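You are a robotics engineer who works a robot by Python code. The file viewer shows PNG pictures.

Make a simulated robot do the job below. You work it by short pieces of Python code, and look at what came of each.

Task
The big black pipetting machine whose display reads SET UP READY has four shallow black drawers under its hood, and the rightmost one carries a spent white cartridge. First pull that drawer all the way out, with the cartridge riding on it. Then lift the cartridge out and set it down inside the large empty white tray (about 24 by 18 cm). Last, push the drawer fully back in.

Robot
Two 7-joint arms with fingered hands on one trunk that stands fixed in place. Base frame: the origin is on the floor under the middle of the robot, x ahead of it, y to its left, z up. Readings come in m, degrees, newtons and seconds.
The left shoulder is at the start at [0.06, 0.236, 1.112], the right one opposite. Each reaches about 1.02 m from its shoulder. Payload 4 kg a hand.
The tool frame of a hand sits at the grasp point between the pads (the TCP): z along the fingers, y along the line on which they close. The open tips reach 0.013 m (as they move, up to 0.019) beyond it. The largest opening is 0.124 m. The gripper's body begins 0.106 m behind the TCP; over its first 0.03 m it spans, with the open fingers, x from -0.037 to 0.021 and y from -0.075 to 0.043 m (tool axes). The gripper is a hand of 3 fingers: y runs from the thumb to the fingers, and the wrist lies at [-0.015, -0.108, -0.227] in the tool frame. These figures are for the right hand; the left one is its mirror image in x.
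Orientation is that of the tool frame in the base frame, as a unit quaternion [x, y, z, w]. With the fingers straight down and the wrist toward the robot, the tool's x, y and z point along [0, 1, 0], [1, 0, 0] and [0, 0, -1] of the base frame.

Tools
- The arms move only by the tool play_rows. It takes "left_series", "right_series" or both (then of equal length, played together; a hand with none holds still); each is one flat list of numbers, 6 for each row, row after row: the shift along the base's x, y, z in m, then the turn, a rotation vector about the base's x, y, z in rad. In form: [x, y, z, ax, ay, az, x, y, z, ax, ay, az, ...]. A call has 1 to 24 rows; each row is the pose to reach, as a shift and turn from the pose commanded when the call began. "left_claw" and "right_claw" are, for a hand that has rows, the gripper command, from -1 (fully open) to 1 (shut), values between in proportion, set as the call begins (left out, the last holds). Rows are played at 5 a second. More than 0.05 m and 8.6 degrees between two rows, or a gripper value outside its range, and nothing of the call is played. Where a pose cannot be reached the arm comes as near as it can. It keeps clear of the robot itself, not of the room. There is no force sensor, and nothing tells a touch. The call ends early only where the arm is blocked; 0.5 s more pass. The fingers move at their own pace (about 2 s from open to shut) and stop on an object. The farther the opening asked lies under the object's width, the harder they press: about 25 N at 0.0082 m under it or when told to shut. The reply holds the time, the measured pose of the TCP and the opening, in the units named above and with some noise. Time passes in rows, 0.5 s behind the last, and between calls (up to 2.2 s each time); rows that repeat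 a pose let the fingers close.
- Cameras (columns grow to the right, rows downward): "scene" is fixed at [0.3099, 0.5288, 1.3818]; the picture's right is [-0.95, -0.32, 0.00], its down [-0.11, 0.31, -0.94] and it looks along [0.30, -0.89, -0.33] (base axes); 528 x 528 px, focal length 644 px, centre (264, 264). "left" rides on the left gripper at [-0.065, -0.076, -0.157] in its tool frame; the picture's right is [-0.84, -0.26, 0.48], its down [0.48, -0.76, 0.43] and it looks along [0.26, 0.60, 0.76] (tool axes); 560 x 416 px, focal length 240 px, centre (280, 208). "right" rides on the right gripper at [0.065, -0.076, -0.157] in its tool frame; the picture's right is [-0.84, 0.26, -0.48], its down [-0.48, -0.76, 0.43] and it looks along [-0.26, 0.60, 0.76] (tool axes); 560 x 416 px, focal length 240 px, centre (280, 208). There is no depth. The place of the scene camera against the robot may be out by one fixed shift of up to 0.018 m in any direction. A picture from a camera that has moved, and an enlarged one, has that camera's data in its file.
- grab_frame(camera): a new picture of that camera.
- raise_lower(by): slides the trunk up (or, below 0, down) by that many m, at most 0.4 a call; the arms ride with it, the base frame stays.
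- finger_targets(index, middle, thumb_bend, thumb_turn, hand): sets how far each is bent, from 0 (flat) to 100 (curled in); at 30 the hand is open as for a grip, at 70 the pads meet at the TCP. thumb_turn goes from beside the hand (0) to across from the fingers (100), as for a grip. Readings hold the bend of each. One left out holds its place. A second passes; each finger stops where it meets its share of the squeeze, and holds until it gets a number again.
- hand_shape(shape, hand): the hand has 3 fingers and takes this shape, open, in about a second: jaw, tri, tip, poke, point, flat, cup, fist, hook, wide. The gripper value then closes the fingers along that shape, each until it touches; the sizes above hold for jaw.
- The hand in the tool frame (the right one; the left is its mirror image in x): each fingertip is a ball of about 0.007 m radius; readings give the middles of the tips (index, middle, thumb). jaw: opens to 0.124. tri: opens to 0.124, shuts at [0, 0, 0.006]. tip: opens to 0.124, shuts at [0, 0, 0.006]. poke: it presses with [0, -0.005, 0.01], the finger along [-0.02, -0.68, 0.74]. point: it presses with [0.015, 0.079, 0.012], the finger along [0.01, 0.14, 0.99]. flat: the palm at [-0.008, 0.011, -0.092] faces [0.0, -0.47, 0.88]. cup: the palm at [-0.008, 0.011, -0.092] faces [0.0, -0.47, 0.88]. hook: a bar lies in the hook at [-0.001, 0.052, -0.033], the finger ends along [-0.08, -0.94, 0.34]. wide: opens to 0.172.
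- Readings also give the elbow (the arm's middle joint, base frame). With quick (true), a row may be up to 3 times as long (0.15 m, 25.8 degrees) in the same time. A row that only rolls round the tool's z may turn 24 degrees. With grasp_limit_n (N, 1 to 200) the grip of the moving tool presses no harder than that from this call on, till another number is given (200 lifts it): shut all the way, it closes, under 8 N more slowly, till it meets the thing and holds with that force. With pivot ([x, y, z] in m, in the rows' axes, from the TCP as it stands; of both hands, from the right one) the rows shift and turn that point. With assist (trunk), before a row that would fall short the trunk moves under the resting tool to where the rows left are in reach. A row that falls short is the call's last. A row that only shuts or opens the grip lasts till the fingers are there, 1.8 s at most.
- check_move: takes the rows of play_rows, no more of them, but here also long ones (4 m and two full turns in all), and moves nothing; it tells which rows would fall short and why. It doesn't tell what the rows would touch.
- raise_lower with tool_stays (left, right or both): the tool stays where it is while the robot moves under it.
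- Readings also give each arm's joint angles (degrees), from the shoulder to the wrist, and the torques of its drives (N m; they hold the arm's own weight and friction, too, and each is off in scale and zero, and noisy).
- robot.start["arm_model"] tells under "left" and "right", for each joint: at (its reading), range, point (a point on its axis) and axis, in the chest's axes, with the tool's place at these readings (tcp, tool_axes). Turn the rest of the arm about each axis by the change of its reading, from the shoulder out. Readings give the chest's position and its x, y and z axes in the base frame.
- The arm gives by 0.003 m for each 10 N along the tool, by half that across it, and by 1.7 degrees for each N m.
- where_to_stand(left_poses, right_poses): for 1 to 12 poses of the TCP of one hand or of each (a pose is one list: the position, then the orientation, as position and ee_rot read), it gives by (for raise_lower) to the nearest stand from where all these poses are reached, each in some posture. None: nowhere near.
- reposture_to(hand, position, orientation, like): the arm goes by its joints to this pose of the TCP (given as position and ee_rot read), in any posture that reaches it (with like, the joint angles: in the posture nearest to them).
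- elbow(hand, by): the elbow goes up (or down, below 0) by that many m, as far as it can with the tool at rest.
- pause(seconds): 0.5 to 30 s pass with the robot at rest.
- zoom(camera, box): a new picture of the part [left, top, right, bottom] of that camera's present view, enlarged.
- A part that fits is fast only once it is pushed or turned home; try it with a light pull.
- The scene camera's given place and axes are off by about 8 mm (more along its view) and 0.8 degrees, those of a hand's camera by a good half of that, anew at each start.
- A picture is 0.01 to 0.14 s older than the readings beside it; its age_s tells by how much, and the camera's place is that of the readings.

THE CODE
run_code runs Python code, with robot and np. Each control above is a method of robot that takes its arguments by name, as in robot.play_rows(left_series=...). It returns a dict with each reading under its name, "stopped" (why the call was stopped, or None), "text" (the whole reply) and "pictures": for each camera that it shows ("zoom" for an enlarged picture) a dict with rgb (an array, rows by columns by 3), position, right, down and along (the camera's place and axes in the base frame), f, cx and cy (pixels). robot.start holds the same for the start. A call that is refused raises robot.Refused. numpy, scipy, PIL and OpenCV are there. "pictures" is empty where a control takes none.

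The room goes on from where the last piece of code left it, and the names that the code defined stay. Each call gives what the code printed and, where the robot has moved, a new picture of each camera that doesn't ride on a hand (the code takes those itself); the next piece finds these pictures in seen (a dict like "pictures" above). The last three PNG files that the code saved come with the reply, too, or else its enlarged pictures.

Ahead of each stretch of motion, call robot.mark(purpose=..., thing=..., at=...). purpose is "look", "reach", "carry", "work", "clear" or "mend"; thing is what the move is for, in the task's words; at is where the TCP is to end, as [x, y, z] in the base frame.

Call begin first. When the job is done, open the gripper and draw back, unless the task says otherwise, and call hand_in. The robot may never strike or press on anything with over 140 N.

Request:
begin()

```text
The code runs in /workdir/runs/start0.
t: 0.0
left_position: [0.58, -0.0568, 1.2377]
left_ee_rot: [0.707, 0.707, 0.0, 0.0]
left_finger_gap: 0.1233
left_shape: jaw
left_bend: [30.0, 30.0, 30.0, 98.0]
left_fingertips: [[-0.0081, 0.0687, 0.0059], [0.0088, 0.0691, 0.005], [-0.0003, -0.0689, 0.0021]]
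left_joint angles: [-42.4, 24.6, 0.5, 88.2, -46.1, 58.3, 58.1]
left_joint torques: [-5.33, -15.76, 3.36, -8.67, -0.46, -0.45, 0.04]
left_elbow: [0.206, 0.2262, 1.4835]
right_position: [0.4728, -0.5316, 1.3083]
right_ee_rot: [0.707, 0.707, 0.001, 0.0]
right_finger_gap: 0.1235
right_shape: jaw
right_bend: [30.0, 30.0, 30.0, 98.0]
right_fingertips: [[0.0073, 0.0688, 0.0054], [-0.0091, 0.0691, 0.0047], [0.0, -0.0688, 0.0018]]
right_joint angles: [22.9, -8.7, -2.2, 88.4, 0.1, 58.9, -32.0]
right_joint torques: [-1.94, -10.84, 3.31, -8.5, 0.43, -0.6, 0.12]
right_elbow: [0.0387, -0.3639, 1.4899]
trunk travel left (down, up): [-0.475, 0.115]
chest position: [0.001, -0.0006, 1.1115]
chest axes: [[1.0, 0.0, -0.0013], [0.0, 1.0, 0.0011], [0.0013, -0.0011, 1.0]]
at 0 s; pictures: scene
```

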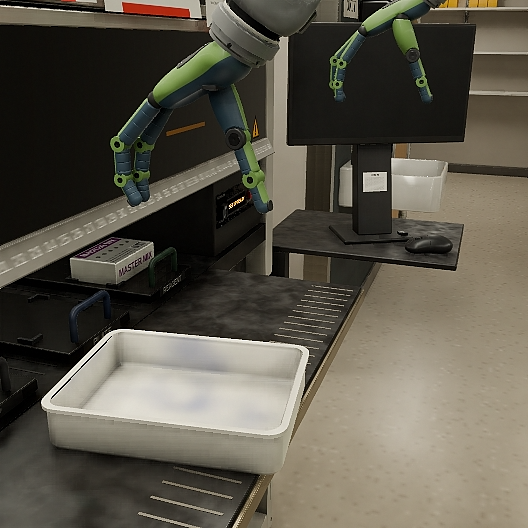

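```python
from PIL import Image
import json
print(robot.start.keys())
print(robot.start['arm_model'])
def save(p,name,scale=1):
    im=Image.fromarray(p['rgb'].astype(np.uint8))
    if scale!=1: im=im.resize((int(im.width*scale),int(im.height*scale)),Image.LANCZOS)
    im.save(name)
def info(p): print({k:(np.round(v,4).tolist() if k!='rgb' else v.shape) for k,v in p.items()})
S0=robot.start['pictures']['scene']; info(S0)
L0=robot.grab_frame(camera='left')['pictures']['left']; info(L0); save(L0,'L0.png',2)
R0=robot.grab_frame(camera='right')['pictures']['right']; info(R0); save(R0,'R0.png',2)
Z0=robot.zoom(camera='scene',box=[40,180,240,380])['pictures']['zoom']; info(Z0); save(Z0,'Z0.png',2)
```

```text
dict_keys(['stopped', 'text', 't', 'left_position', 'left_ee_rot', 'left_finger_gap', 'left_shape', 'left_bend', 'left_fingertips', 'left_joint angles', 'left_joint torques', 'left_elbow', 'right_position', 'right_ee_rot', 'right_finger_gap', 'right_shape', 'right_bend', 'right_fingertips', 'right_joint angles', 'right_joint torques', 'right_elbow', 'trunk travel left (down, up)', 'chest position', 'chest axes', 'pictures', 'arm_model'])
{'left': {'at': [-42.39, 24.61, 0.49, 88.18, -46.07, 58.32, 58.14], 'range': [[-129.0, 129.0], [-84.0, 118.0], [-147.0, 147.0], [2.0, 147.0], [-164.0, 164.0], [-115.0, 115.0], [-172.0, 172.0]], 'point': [[0.0588, 0.1776, -0.1615], [0.0586, 0.2368, 0.0001], [0.0951, 0.2426, 0.1135], [0.2065, 0.2278, 0.3711], [0.298, 0.1447, 0.3912], [0.4685, -0.0378, 0.3541], [0.5108, -0.0379, 0.2983]], 'axis': [[-0.0012, 0.3439, 0.939], [0.6745, 0.6935, -0.2531], [-0.3063, -0.0491, -0.9507], [0.6803, 0.6873, -0.2547], [-0.6753, 0.7228, 0.1469], [0.6773, 0.5288, 0.5116], [-0.6033, 0.001, 0.7976]], 'slides': [False, False, False, False, False, False, False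], 'tcp': [0.5765, -0.0532, 0.1276], 'tool_axes': [[-0.0002, 1.0, -0.0014], [1.0, 0.0002, 0.0018], [0.0018, -0.0014, -1.0]]}, 'right': {'at': [22.89, -8.74, -2.17, 88.45, 0.13, 58.85, -31.95], 'range': [[-129.0, 129.0], [-84.0, 118.0], [-147.0, 147.0], [2.0, 147.0], [-164.0, 164.0], [-115.0, 115.0], [-172.0, 172.0]], 'point': [[0.0588, -0.1756, -0.1611], [0.0586, -0.2344, 0.0006], [0.0418, -0.2681, 0.1138], [0.0376, -0.3642, 0.3779], [0.1371, -0.4287, 0.4182], [0.3621, -0.5431, 0.4248], [0.4043, -0.5432, 0.369]], 'axis': [[0.0012, 0.3419, -0.9397], [0.3885, 0.8658, 0.3155], [-0.1411, -0.2824, 0.9489], [0.4227, 0.8495, 0.3157], [0.8911, -0.4531, 0.0262], [0.4224, 0.8489, 0.3178], [0.6031, -0.0015, -0.7977]], 'slides': [False, False, False, False, False, False, False], 'tcp': [0.4701, -0.5284, 0.1983], 'tool_axes': [[0.0003, 1.0, -0.0016], [1.0, -0.0003, 0.0017], [0.0017, -0.0016, -1.0]]}}
{'position': [0.3099, 0.5288, 1.3818], 'right': [-0.9467, -0.3221, 0.0], 'down': [-0.1057, 0.3105, -0.9447], 'along': [0.3043, -0.8943, -0.328], 'f': 643.8, 'cx': 264.0, 'cy': 264.0, 'age_s': 0.069, 'rgb': (528, 528, 3)}
{'position': [0.5037, -0.1201, 1.3947], 'right': [-0.2575, -0.8369, -0.4831], 'down': [-0.7604, 0.484, -0.4331], 'along': [0.5962, 0.2558, -0.761], 'f': 240.3, 'cx': 280.0, 'cy': 208.0, 'age_s': 0.049, 'rgb': (416, 560, 3)}
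{'position': [0.3961, -0.467, 1.4651], 'right': [0.2573, -0.8379, 0.4815], 'down': [-0.76, -0.4831, -0.4346], 'along': [0.5969, -0.2542, -0.7611], 'f': 240.3, 'cx': 280.0, 'cy': 208.0, 'age_s': 0.047, 'rgb': (416, 560, 3)}
{'position': [0.3099, 0.5288, 1.3818], 'right': [-0.9467, -0.3221, 0.0], 'down': [-0.1057, 0.3105, -0.9447], 'along': [0.3043, -0.8943, -0.328], 'f': 1699.7, 'cx': 591.4, 'cy': 221.8, 'age_s': 0.069, 'rgb': (528, 528, 3)}
at 0 s; pictures: L0.png, R0.png, Z0.png
```

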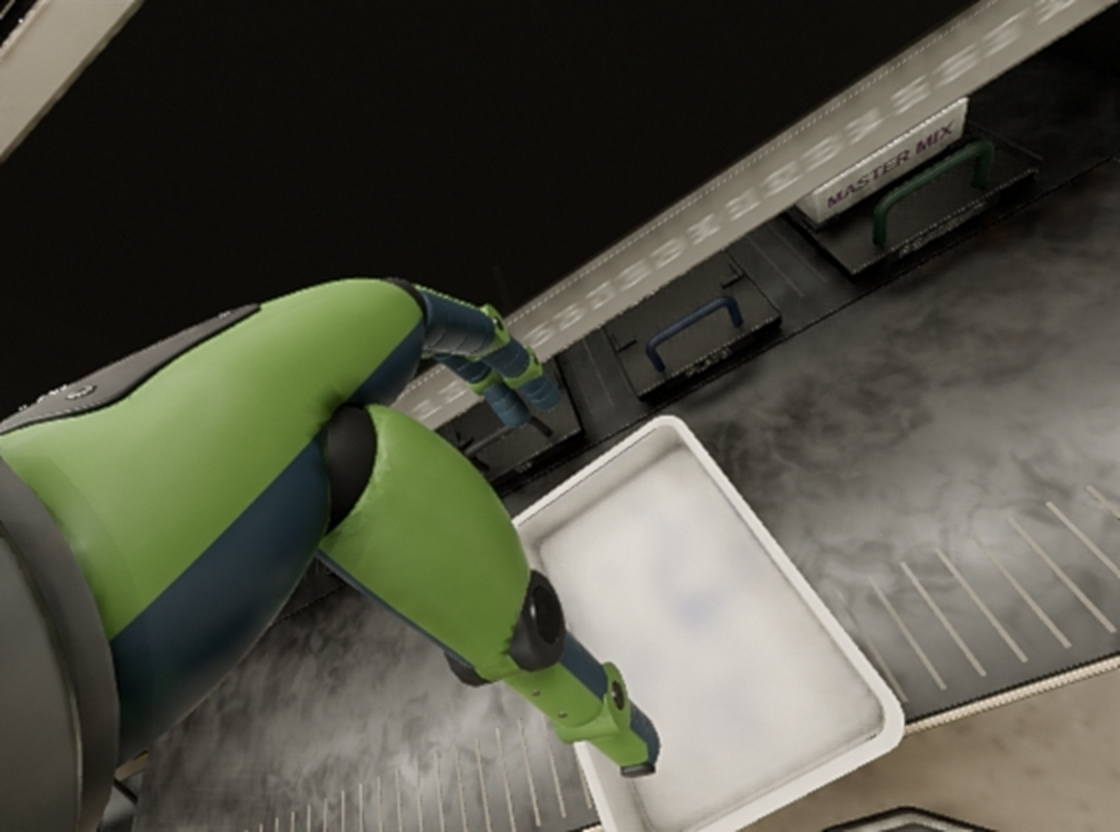

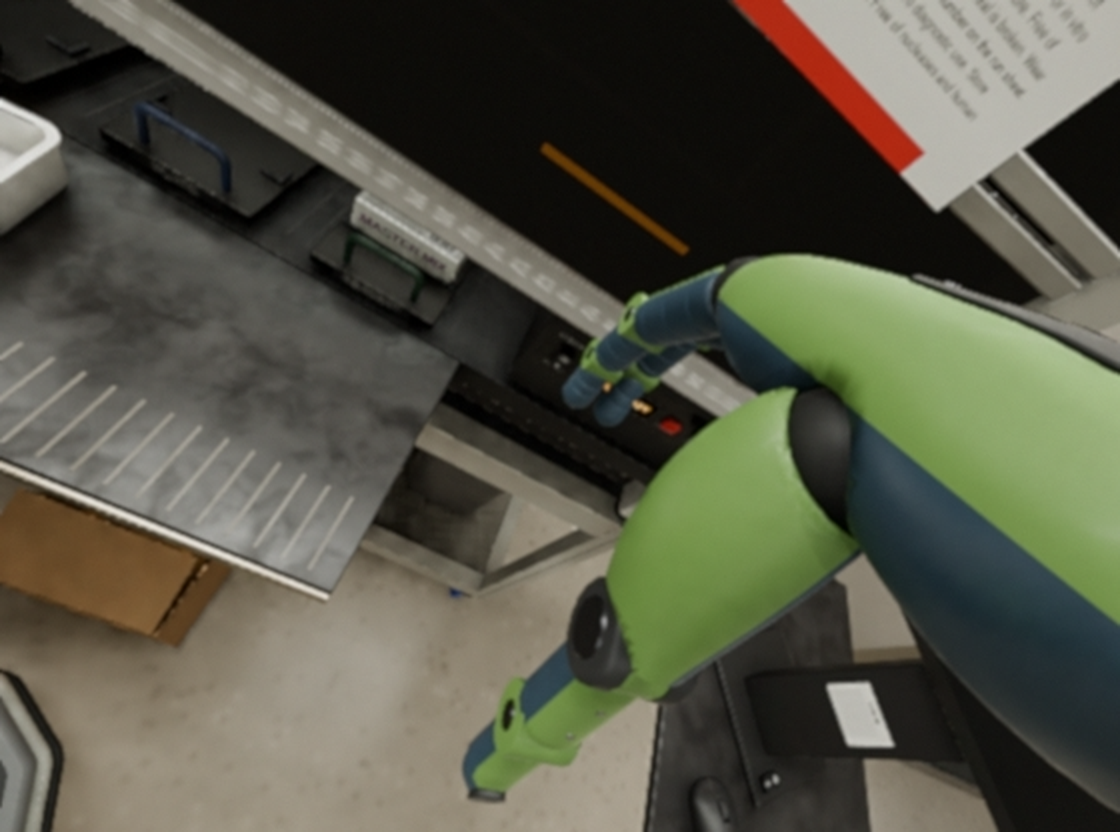

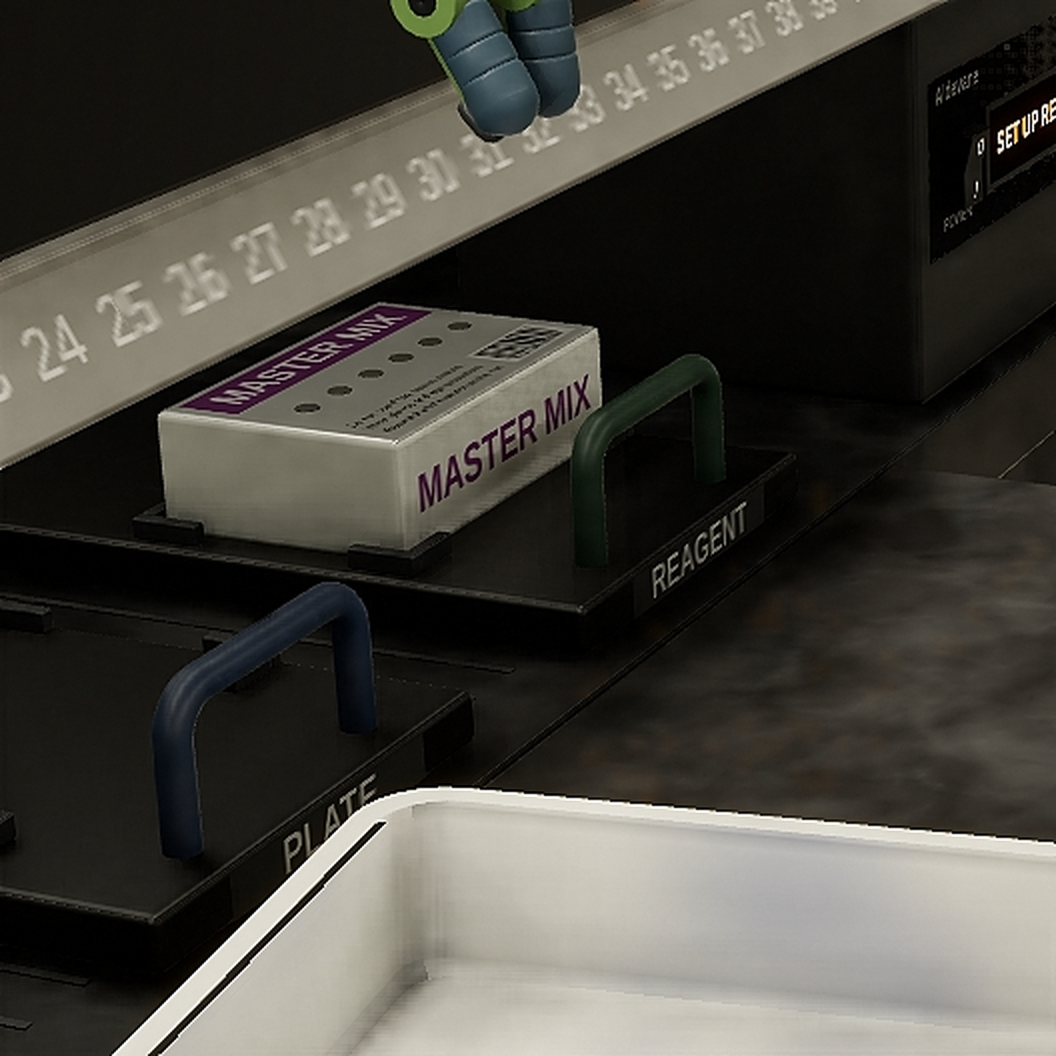

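```python
def ray(p,u,v):
    d=np.array(p['along'])+np.array(p['right'])*(u-p['cx'])/p['f']+np.array(p['down'])*(v-p['cy'])/p['f']
    return np.array(p['position']),d/np.linalg.norm(d)
def proj(p,X):
    d=np.array(X)-np.array(p['position']); z=d@np.array(p['along'])
    return np.array([p['cx']+p['f']*(d@np.array(p['right']))/z,p['cy']+p['f']*(d@np.array(p['down']))/z])
def tri(obs):
    A=np.zeros((3,3));b=np.zeros(3)
    for p,u,v in obs:
        o,d=ray(p,u,v);M=np.eye(3)-np.outer(d,d);A+=M;b+=M@o
    X=np.linalg.solve(A,b)
    res=[]
    for p,u,v in obs:
        o,d=ray(p,u,v);res.append(np.linalg.norm(np.cross(X-o,d)))
    return np.round(X,4),np.round(res,4)
def hit(p,u,v,ax,val):
    o,d=ray(p,u,v);return np.round(o+d*(val-o[ax])/d[ax],4)
def gam(p,name,scale=2,g=0.6):
    im=(255*(p['rgb']/255.)**g).astype(np.uint8)
    im=Image.fromarray(im); im=im.resize((int(im.width*scale),int(im.height*scale)),Image.LANCZOS); im.save(name)
ZL=robot.zoom(camera='left',box=[380,30,540,150])['pictures']['zoom']; info(ZL); gam(ZL,'ZL.png')
ZR=robot.zoom(camera='right',box=[130,70,270,180])['pictures']['zoom']; info(ZR); gam(ZR,'ZR.png')
ZS=robot.zoom(camera='scene',box=[60,200,200,340])['pictures']['zoom']; info(ZS); gam(ZS,'ZS.png')
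```

```text
{'position': [0.5037, -0.1201, 1.3947], 'right': [-0.2575, -0.8369, -0.4831], 'down': [-0.7604, 0.484, -0.4331], 'along': [0.5962, 0.2558, -0.761], 'f': 833.1, 'cx': -344.0, 'cy': 617.1, 'age_s': 0.049, 'rgb': (416, 560, 3)}
{'position': [0.3961, -0.467, 1.4651], 'right': [0.2573, -0.8379, 0.4815], 'down': [-0.76, -0.4831, -0.4346], 'along': [0.5969, -0.2542, -0.7611], 'f': 908.8, 'cx': 582.5, 'cy': 521.9, 'age_s': 0.047, 'rgb': (416, 560, 3)}
{'position': [0.3099, 0.5288, 1.3818], 'right': [-0.9467, -0.3221, 0.0], 'down': [-0.1057, 0.3105, -0.9447], 'along': [0.3043, -0.8943, -0.328], 'f': 2428.1, 'cx': 769.4, 'cy': 241.4, 'age_s': 0.069, 'rgb': (528, 528, 3)}
at 0 s; pictures: ZL.png, ZR.png, ZS.png
```

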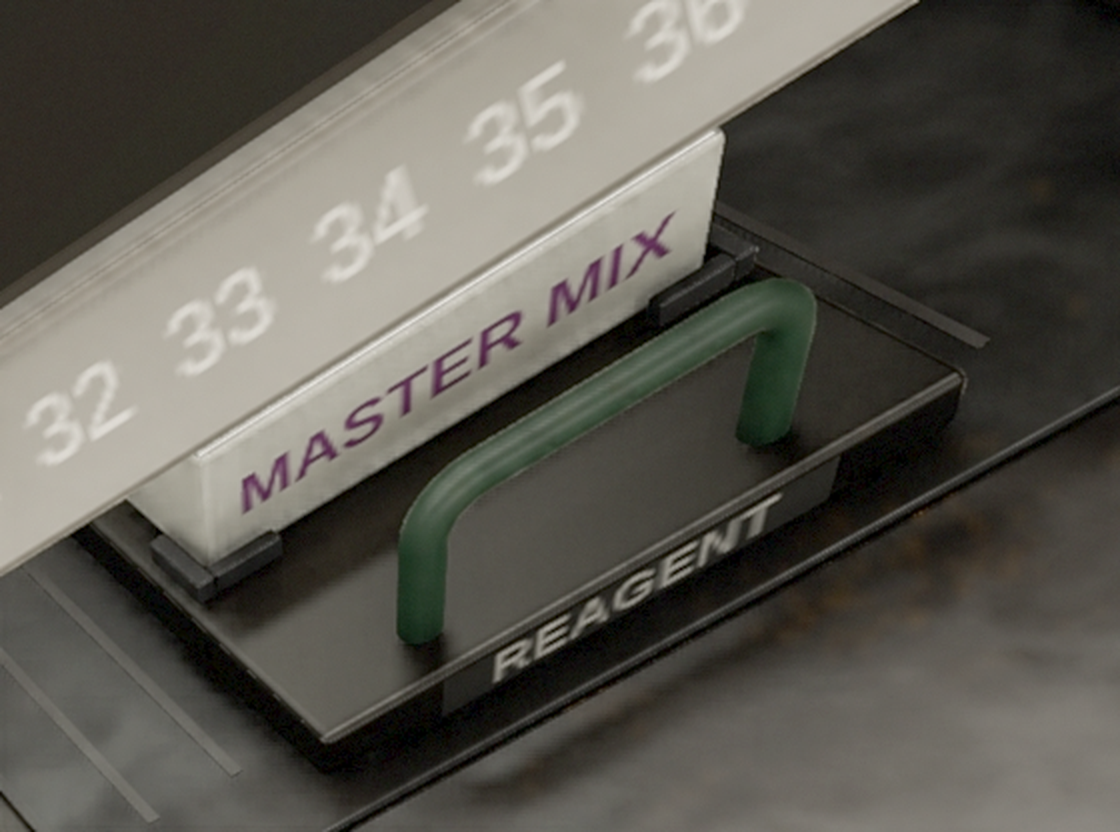

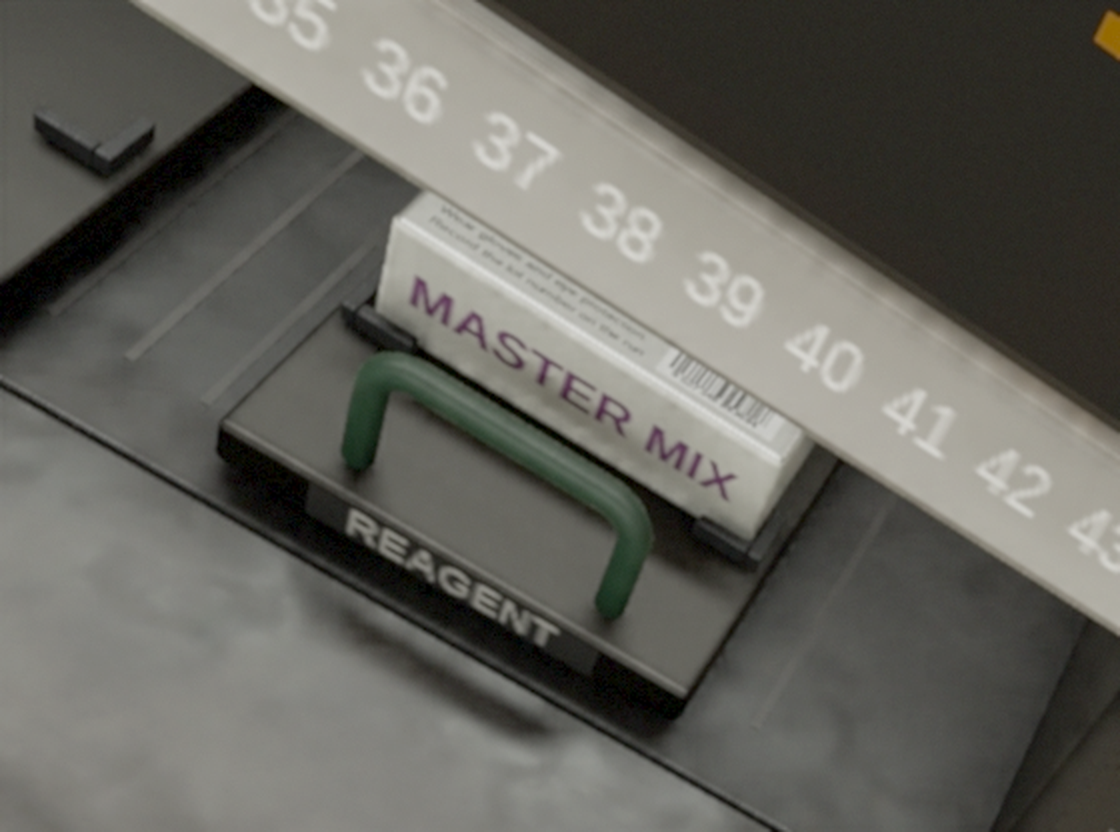

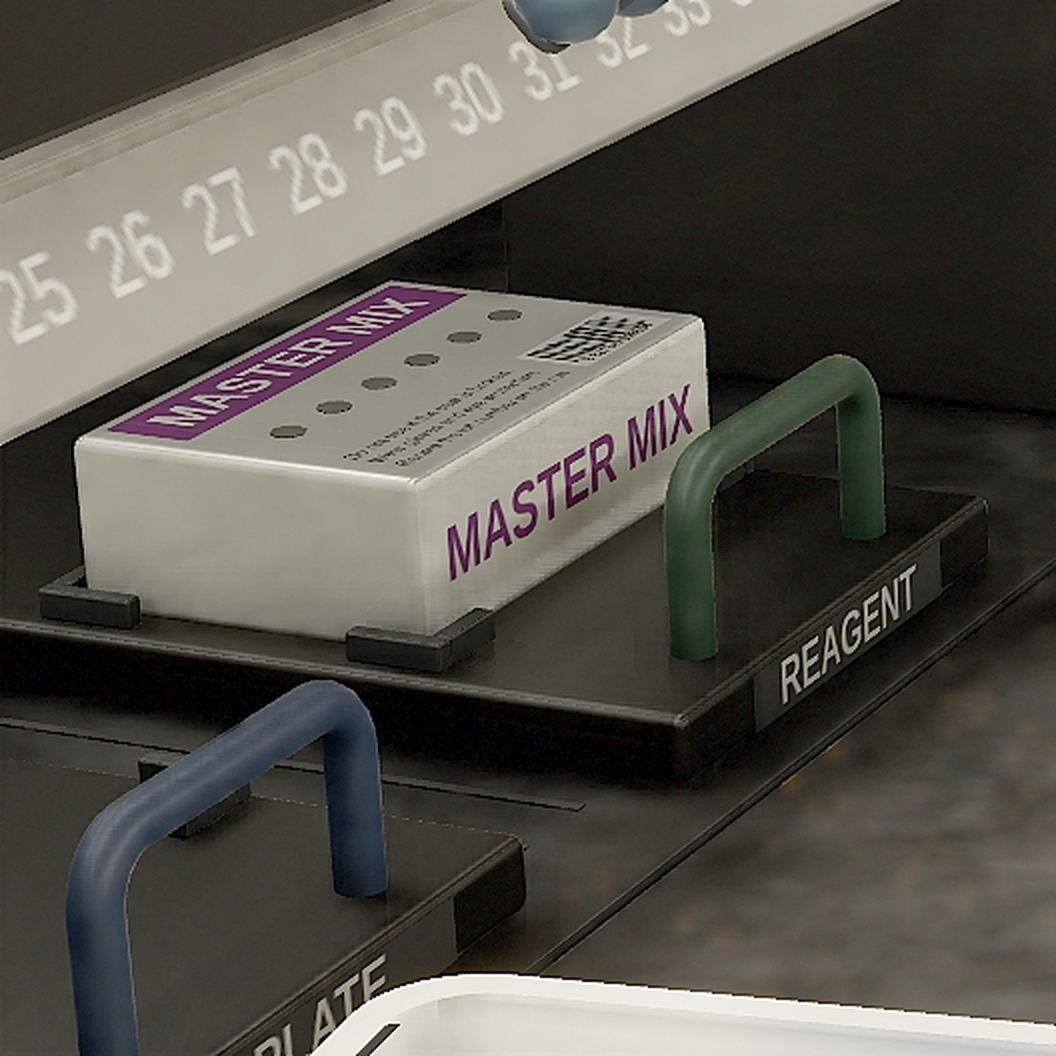

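```python
F={'hfootL':[(420,636),(357,462),(693,652)],
'hfootR':[(762,437),(609,611),(864,533)],
'drFL':[(325,741),(220,425),(682,720)],
'drFR':[(963,374),(686,698),(986,499)],
'cFL':[(199,457),(396,220),(415,483)],
'cFR':[(722,128),(783,463),(703,316)],
'hcL':[(437,500),(380,374),(699,474)],
'hcR':[(785,303),(630,515),(848,380)],
}
for k,v in F.items():
    o=[(p,a/2,b/2) for p,(a,b) in zip((ZL,ZR,ZS),v)]
    print(k,'all',*tri(o),'LR',*tri(o[:2]),'LS',*tri([o[0],o[2]]),'RS',*tri(o[1:]))
```

```text
hfootL all [ 0.7893 -0.318   1.0121] [0.0032 0.0011 0.0026] LR [ 0.7939 -0.3177  1.0081] [0.0008 0.0008] LS [ 0.7868 -0.3146  1.0149] [0.0025 0.0025] RS [ 0.7879 -0.3195  1.0123] [0.0009 0.0009]
hfootR all [ 0.7906 -0.3998  1.0109] [0.0038 0.0011 0.0033] LR [ 0.7959 -0.4002  1.0063] [0.001 0.001] LS [ 0.7874 -0.3948  1.0143] [0.0031 0.0031] RS [ 0.7886 -0.4012  1.0114] [0.0012 0.0012]
drFL all [ 0.7747 -0.2849  1.0121] [0.0034 0.0006 0.0032] LR [ 0.7785 -0.2844  1.0096] [0.0012 0.0012] LS [ 0.7734 -0.2833  1.0135] [0.0032 0.0032] RS [ 0.773 -0.286  1.012] [0.0015 0.0015]
drFR all [ 0.7768 -0.4332  1.0102] [0.0046 0.0008 0.0042] LR [ 0.782  -0.4337  1.0064] [0.0017 0.0017] LS [ 0.7745 -0.4292  1.0128] [0.0042 0.0042] RS [ 0.7742 -0.4342  1.0105] [0.0017 0.0017]
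cFL all [ 0.8404 -0.2954  1.0535] [0.0034 0.0016 0.0042] LR [ 0.8456 -0.2948  1.0512] [0.0005 0.0005] LS [ 0.8376 -0.2927  1.055 ] [0.0036 0.0036] RS [ 0.8389 -0.2968  1.0532] [0.0026 0.0026]
cFR all [ 0.8425 -0.4225  1.0521] [0.0044 0.0018 0.005 ] LR [ 0.8492 -0.4231  1.0487] [0.0006 0.0006] LS [ 0.838  -0.4169  1.0549] [0.0043 0.0043] RS [ 0.8401 -0.424   1.0523] [0.0029 0.0029]
hcL all [ 0.7877 -0.3204  1.0525] [0.0045 0.0009 0.0037] LR [ 0.7921 -0.32    1.05  ] [0.0022 0.0022] LS [ 0.7863 -0.3183  1.0542] [0.004 0.004] RS [ 0.7854 -0.3216  1.052 ] [0.0013 0.0013]
hcR all [ 0.7906 -0.3958  1.05  ] [0.0022 0.0017 0.0036] LR [ 0.7937 -0.3958  1.0492] [0.0001 0.0001] LS [ 0.7889 -0.3942  1.0505] [0.0028 0.0028] RS [ 0.7893 -0.3965  1.0502] [0.0025 0.0025]
at 0 s; pictures: none, as the robot has not moved
```

```python
def plane(p,a,b):
    o,d1=ray(p,*a);_,d2=ray(p,*b);n=np.cross(d1,d2);n/=np.linalg.norm(n);return n,n@o
def line_at(pls,y):
    A=np.array([[n[0],n[2]] for n,c in pls]);b=np.array([c-n[1]*y for n,c in pls])
    s=np.linalg.lstsq(A,b,rcond=None)[0];return np.round([s[0],y,s[1]],4)
pl=[plane(ZL,(0,574/2),(918/2,1)),plane(ZR,(130/2,0),(1120/2,630/2)),plane(ZS,(0,445/2),(900/2,0))]
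for y in (-0.25,-0.36,-0.45): print('hood low',line_at(pl,y),line_at([pl[0],pl[2]],y),line_at(pl[1:],y))
pl=[plane(ZL,(0,307/2),(462/2,0)),plane(ZR,(472/2,0),(1120/2,410/2)),plane(ZS,(0,160/2),(400/2,0))]
for y in (-0.25,-0.36,-0.45): print('strip top',line_at(pl,y),line_at([pl[0],pl[2]],y),line_at(pl[1:],y))
pl=[plane(ZL,(330/2,831/2),(1120/2,398/2)),plane(ZR,(0,378/2),(780/2,830/2)),plane(ZS,(535/2,972/2),(1056/2,560/2))]
for y in (-0.25,-0.36,-0.45): print('deck edge',line_at(pl,y),line_at([pl[0],pl[2]],y),line_at(pl[1:],y))
gam(S0,'S0.png',2); gam(L0,'L0.png',2); gam(R0,'R0.png',2)
```

```text
hood low [ 0.7553 -0.25    1.1452] [ 0.7531 -0.25    1.1461] [ 0.7604 -0.25    1.1423]
hood low [ 0.7571 -0.36    1.1439] [ 0.7546 -0.36    1.1449] [ 0.763  -0.36    1.1405]
hood low [ 0.7586 -0.45    1.1427] [ 0.7558 -0.45    1.1439] [ 0.7651 -0.45    1.139 ]
strip top [ 0.7812 -0.25    1.176 ] [ 0.7813 -0.25    1.176 ] [ 0.7812 -0.25    1.176 ]
strip top [ 0.789 -0.36   1.172] [ 0.7839 -0.36    1.1739] [ 0.798 -0.36   1.168]
strip top [ 0.7954 -0.45    1.1688] [ 0.786  -0.45    1.1722] [ 0.8117 -0.45    1.1614]
deck edge [ 0.7758 -0.25    0.9788] [ 0.7762 -0.25    0.9785] [ 0.7743 -0.25    0.9802]
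deck edge [ 0.7751 -0.36    0.9794] [ 0.7758 -0.36    0.979 ] [ 0.7729 -0.36    0.9815]
deck edge [ 0.7746 -0.45    0.9798] [ 0.7754 -0.45    0.9793] [ 0.7717 -0.45    0.9825]
at 0 s; pictures: S0.png, L0.png, R0.png
```

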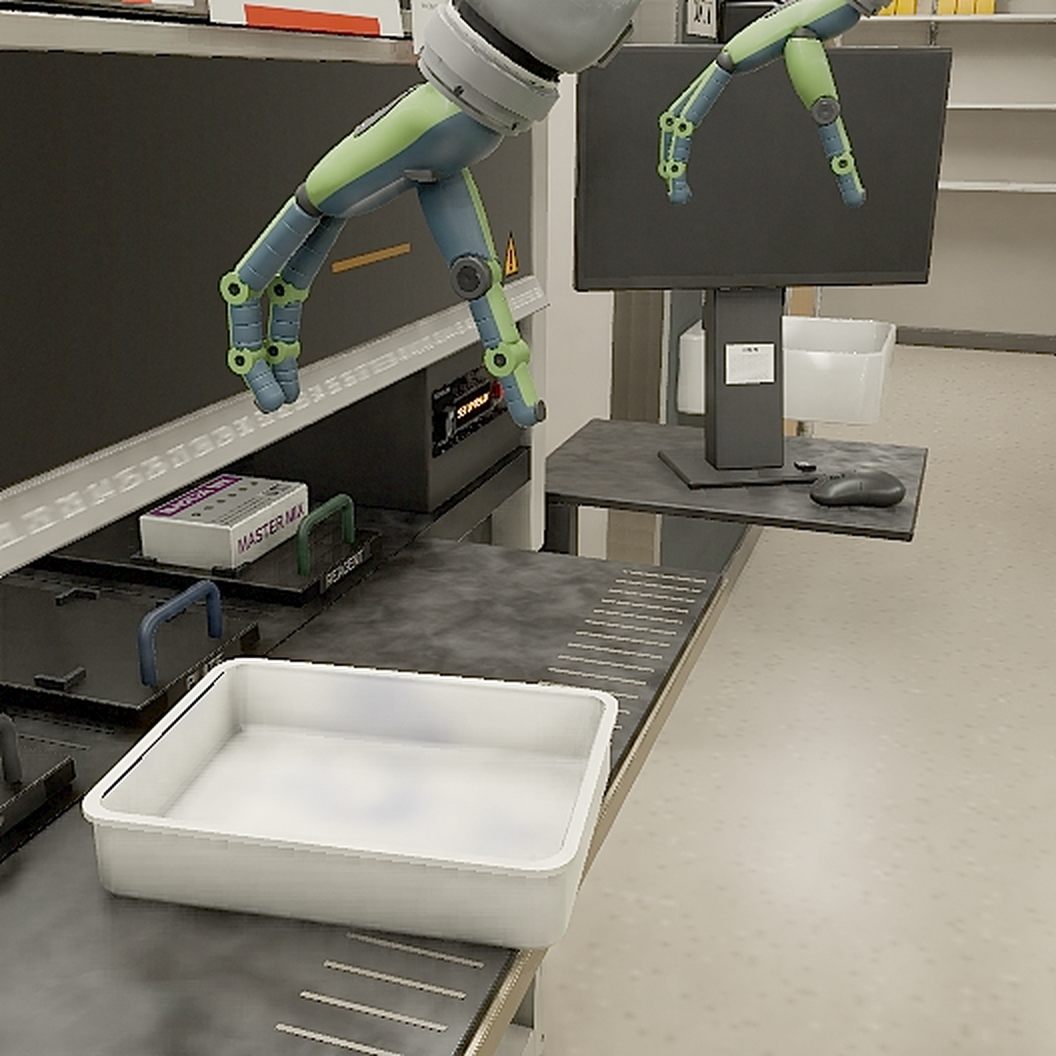

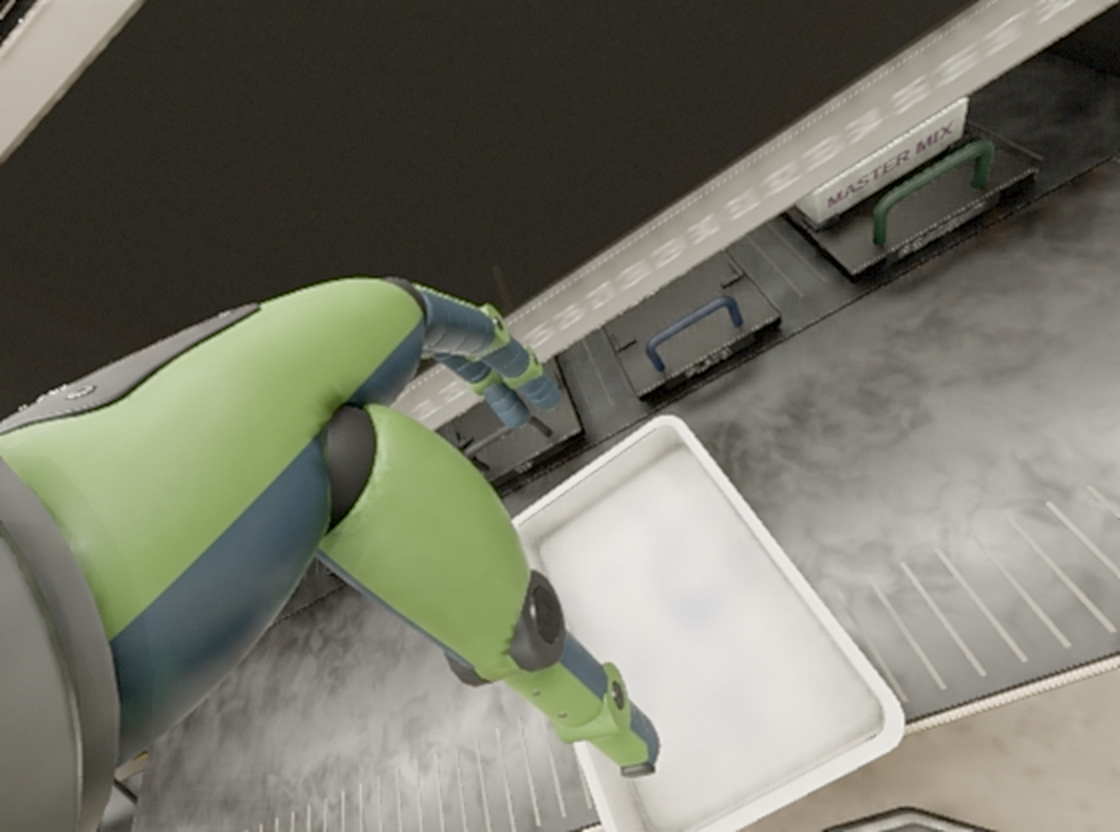

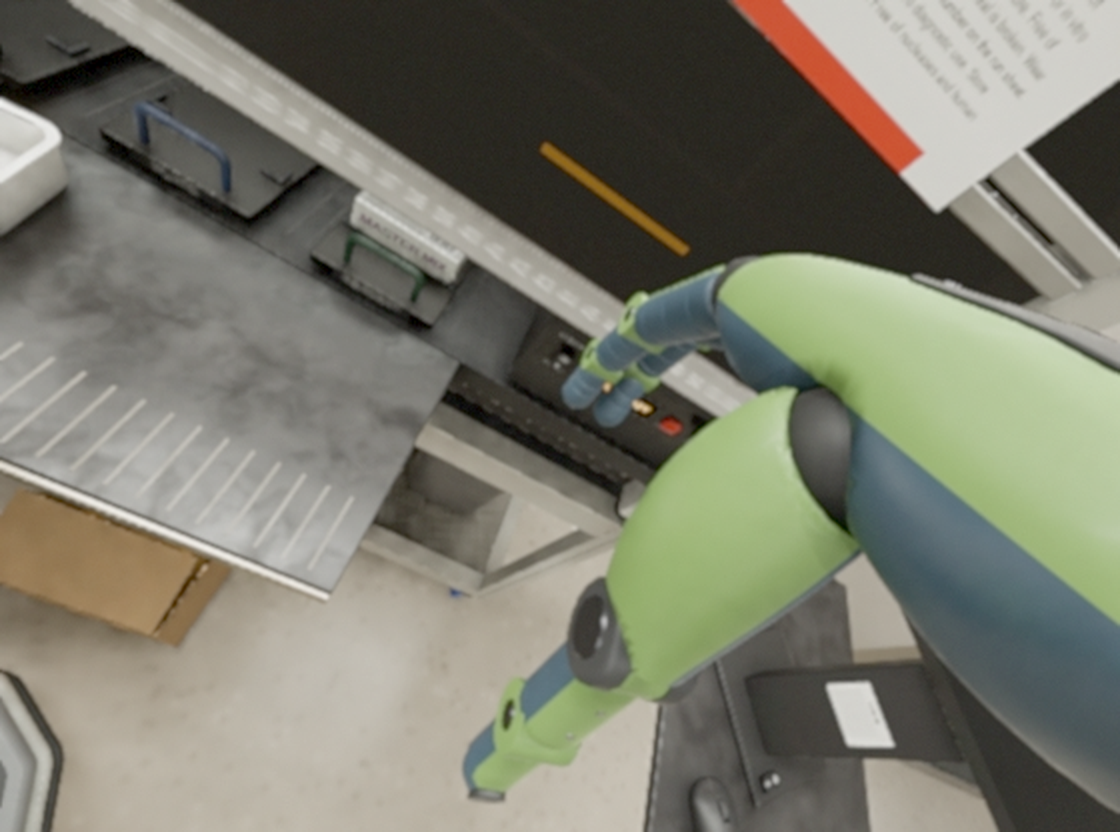

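```python
print('tray far right',tri([(L0,670/2,417/2),(S0,237/2,659/2),(R0,60/2,132/2)]))
print('tray near right',tri([(L0,902/2,735/2),(S0,614/2,696/2)]))
for z in (1.03,1.04,1.05):
    print(z,[hit(S0,a/2,b/2,2,z) for a,b in [(237,659),(614,696),(565,873),(84,812)]])
    print(z,[hit(L0,a/2,b/2,2,z) for a,b in [(670,417),(902,735),(512,520),(730,831),(600,831)]])
print('bench corner',tri([(R0,328/2,594/2),(S0,724/2,572/2)]))
print('bench far corner',tri([(R0,459/2,362/2),(S0,413/2,538/2)]))
print('shelf corner',tri([(R0,1022/2,150/2),(S0,412/2,38/2)]))
print('orange',tri([(R0,543/2,148/2),(S0,333/2,267/2)]),tri([(R0,687/2,250/2),(S0,409/2,247/2)]))
for n,(a,b) in {'cBL':(77,440),'cFL':(415,483),'cFR':(703,316),'cBR':(392,281)}.items(): print(n,hit(ZS,a/2,b/2,2,1.054))
print('sign',hit(R0,940/2,210/2,0,0.8))
print('monitor', tri([(R0,845/2,715/2),(S0,750/2,363/2)]))
```

```text
tray far right (array([ 0.7145, -0.095 ,  1.049 ]), array([0.0014, 0.0043, 0.003 ]))
tray near right (array([ 0.4802, -0.1249,  1.0447]), array([0.0005, 0.0005]))
1.03 [array([ 0.7309, -0.1264,  1.03  ]), array([ 0.4871, -0.1536,  1.03  ]), array([0.4605, 0.0322, 1.03  ]), array([0.7083, 0.06  , 1.03  ])]
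1.03 [array([ 0.7276, -0.0928,  1.03  ]), array([ 0.4797, -0.1249,  1.03  ]), array([0.7105, 0.0807, 1.03  ]), array([ 0.4614, -0.0146,  1.03  ]), array([0.4783, 0.0674, 1.03  ])]
1.04 [array([ 0.7189, -0.1078,  1.04  ]), array([ 0.482 , -0.1342,  1.04  ]), array([0.4562, 0.0463, 1.04  ]), array([0.697 , 0.0733, 1.04  ])]
1.04 [array([ 0.7215, -0.0936,  1.04  ]), array([ 0.4803, -0.1248,  1.04  ]), array([0.7049, 0.0752, 1.04  ]), array([ 0.4626, -0.0175,  1.04  ]), array([0.479 , 0.0622, 1.04  ])]
1.05 [array([ 0.7069, -0.0892,  1.05  ]), array([ 0.477 , -0.1148,  1.05  ]), array([0.4519, 0.0604, 1.05  ]), array([0.6857, 0.0867, 1.05  ])]
1.05 [array([ 0.7153, -0.0943,  1.05  ]), array([ 0.481 , -0.1247,  1.05  ]), array([0.6992, 0.0697, 1.05  ]), array([ 0.4637, -0.0204,  1.05  ]), array([0.4797, 0.0571, 1.05  ])]
bench corner (array([ 0.4767, -0.4785,  0.9924]), array([0.0023, 0.0023]))
bench far corner (array([ 0.7637, -0.4809,  0.9894]), array([0.0002, 0.0002]))
shelf corner (array([ 0.8791, -0.7708,  1.4332]), array([0.0099, 0.0099]))
orange (array([ 0.8166, -0.4487,  1.2382]), array([0.0038, 0.0038])) (array([ 0.8194, -0.6094,  1.2379]), array([0.0057, 0.0057]))
cBL [ 0.9151 -0.2916  1.054 ]
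cFL [ 0.8329 -0.2904  1.054 ]
cFR [ 0.8321 -0.4134  1.054 ]
cBR [ 0.9142 -0.4148  1.054 ]
sign [ 0.8    -0.7215  1.3955]
monitor (array([ 0.5535, -1.052 ,  1.0506]), array([0.0035, 0.0035]))
at 0 s; pictures: none, as the robot has not moved
```

```python
from PIL import ImageDraw
from scipy.spatial.transform import Rotation as Rot
ZH=robot.zoom(camera='scene',box=[95,0,325,230])['pictures']['zoom']
im=Image.fromarray((255*(ZH['rgb']/255.)**0.6).astype(np.uint8)).resize((1056,1056),Image.LANCZOS)
d=ImageDraw.Draw(im)
P=np.array(robot.start['left_position']);Rm=Rot.from_quat(robot.start['left_ee_rot']).as_matrix()
for y in np.arange(-0.14,0.121,0.02):
    a=proj(ZH,P+Rm@[0,y,0.02])*2;b=proj(ZH,P+Rm@[0,y,-0.22])*2;d.line([*a,*b],fill=(255,0,0) if abs(y)<1e-6 else (255,255,0));d.text(tuple(a),'%.2f'%y)
for z in np.arange(-0.22,0.021,0.02):
    a=proj(ZH,P+Rm@[0,0.12,z])*2;b=proj(ZH,P+Rm@[0,-0.14,z])*2;d.line([*a,*b],fill=(255,0,0) if abs(z)<1e-6 else (255,255,0));d.text(tuple(b),'%.2f'%z)
for t in robot.start['left_fingertips']:
    a=proj(ZH,P+Rm@t)*2;d.ellipse([a[0]-4,a[1]-4,a[0]+4,a[1]+4],fill=(255,0,255))
im.save('ZH.png')
```

```text
at 0 s; pictures: ZH.png
```

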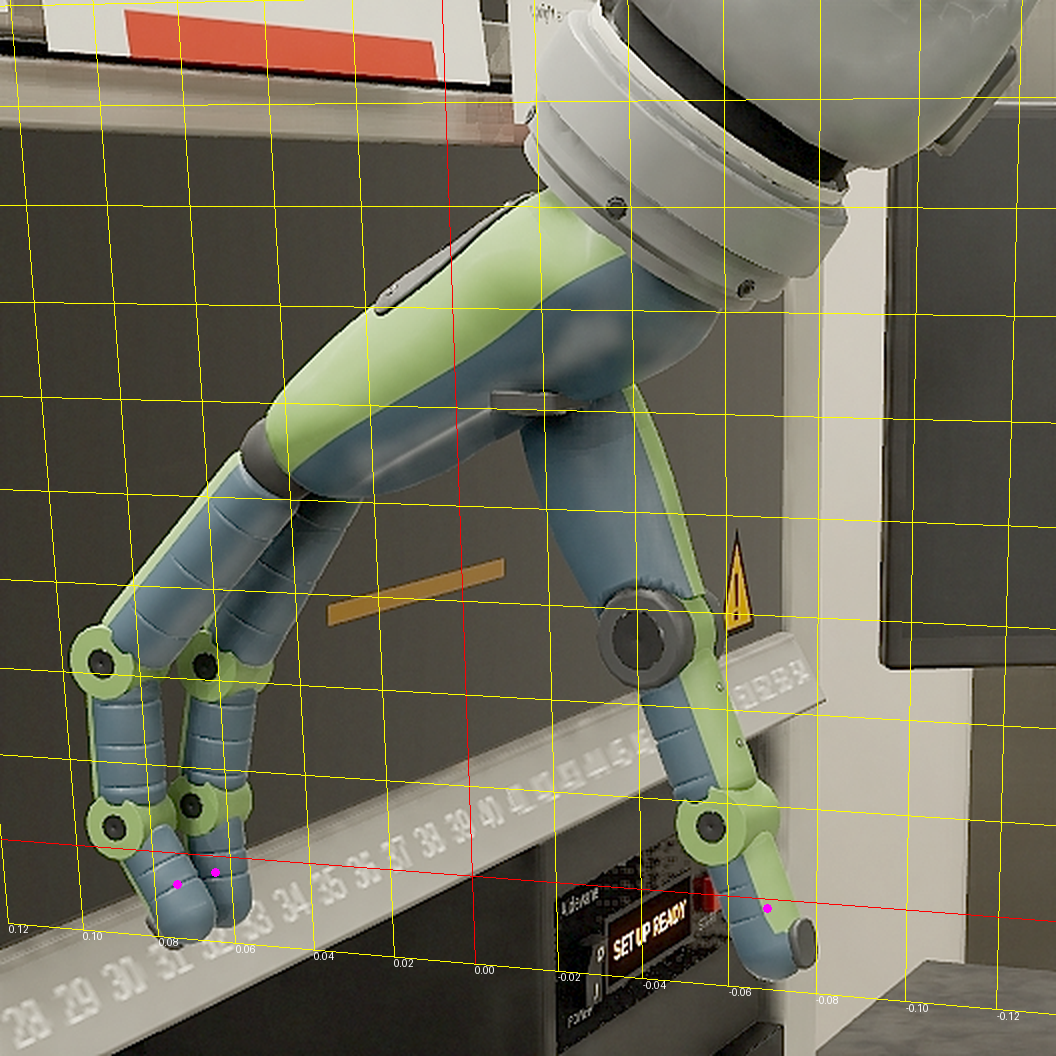

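```python
def pose(r,h): return np.array(r[h+'_position']),Rot.from_quat(r[h+'_ee_rot']).as_matrix()
def overlay(p,pts,rad=None,scale=2,g=0.6):
    im=Image.fromarray((255*(p['rgb']/255.)**g).astype(np.uint8)); im=im.resize((im.width*scale,im.height*scale),Image.LANCZOS)
    d=ImageDraw.Draw(im)
    for X in pts:
        a=(proj(p,X))*scale; z=(np.array(X)-p['position'])@np.array(p['along'])
        r=3 if rad is None else rad*p['f']/z*scale
        d.ellipse([a[0]-r,a[1]-r,a[0]+r,a[1]+r],outline=(255,0,255)); d.point(tuple(a),fill=(255,0,0))
    return im
tips={h:[pose(robot.start,h)[0]+pose(robot.start,h)[1]@np.array(t) for t in robot.start[h+'_fingertips']] for h in ('left','right')}
ZT1=robot.zoom(camera='scene',box=[320,10,440,130])['pictures']['zoom']
overlay(ZT1,tips['right'],0.007).save('a.png')
ZT2=robot.zoom(camera='right',box=[160,160,416,416])['pictures']['zoom']
overlay(ZT2,tips['right'],0.007).save('b.png')
ZT3=robot.zoom(camera='left',box=[144,160,400,416])['pictures']['zoom']
overlay(ZT3,tips['left'],0.007).save('c.png')
for p,h in ((ZT1,'right'),(ZT2,'right'),(ZT3,'left'),(ZH,'left')): print([np.round(proj(p,X)*2) for X in tips[h]])
```

```text
[array([161., 723.]), array([179., 713.]), array([935., 720.])]
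[array([560., 113.]), array([608., 139.]), array([423., 674.])]
[array([569., 111.]), array([519., 137.]), array([709., 673.])]
[array([216., 873.]), array([177., 884.]), array([768., 908.])]
at 0 s; pictures: a.png, b.png, c.png
```

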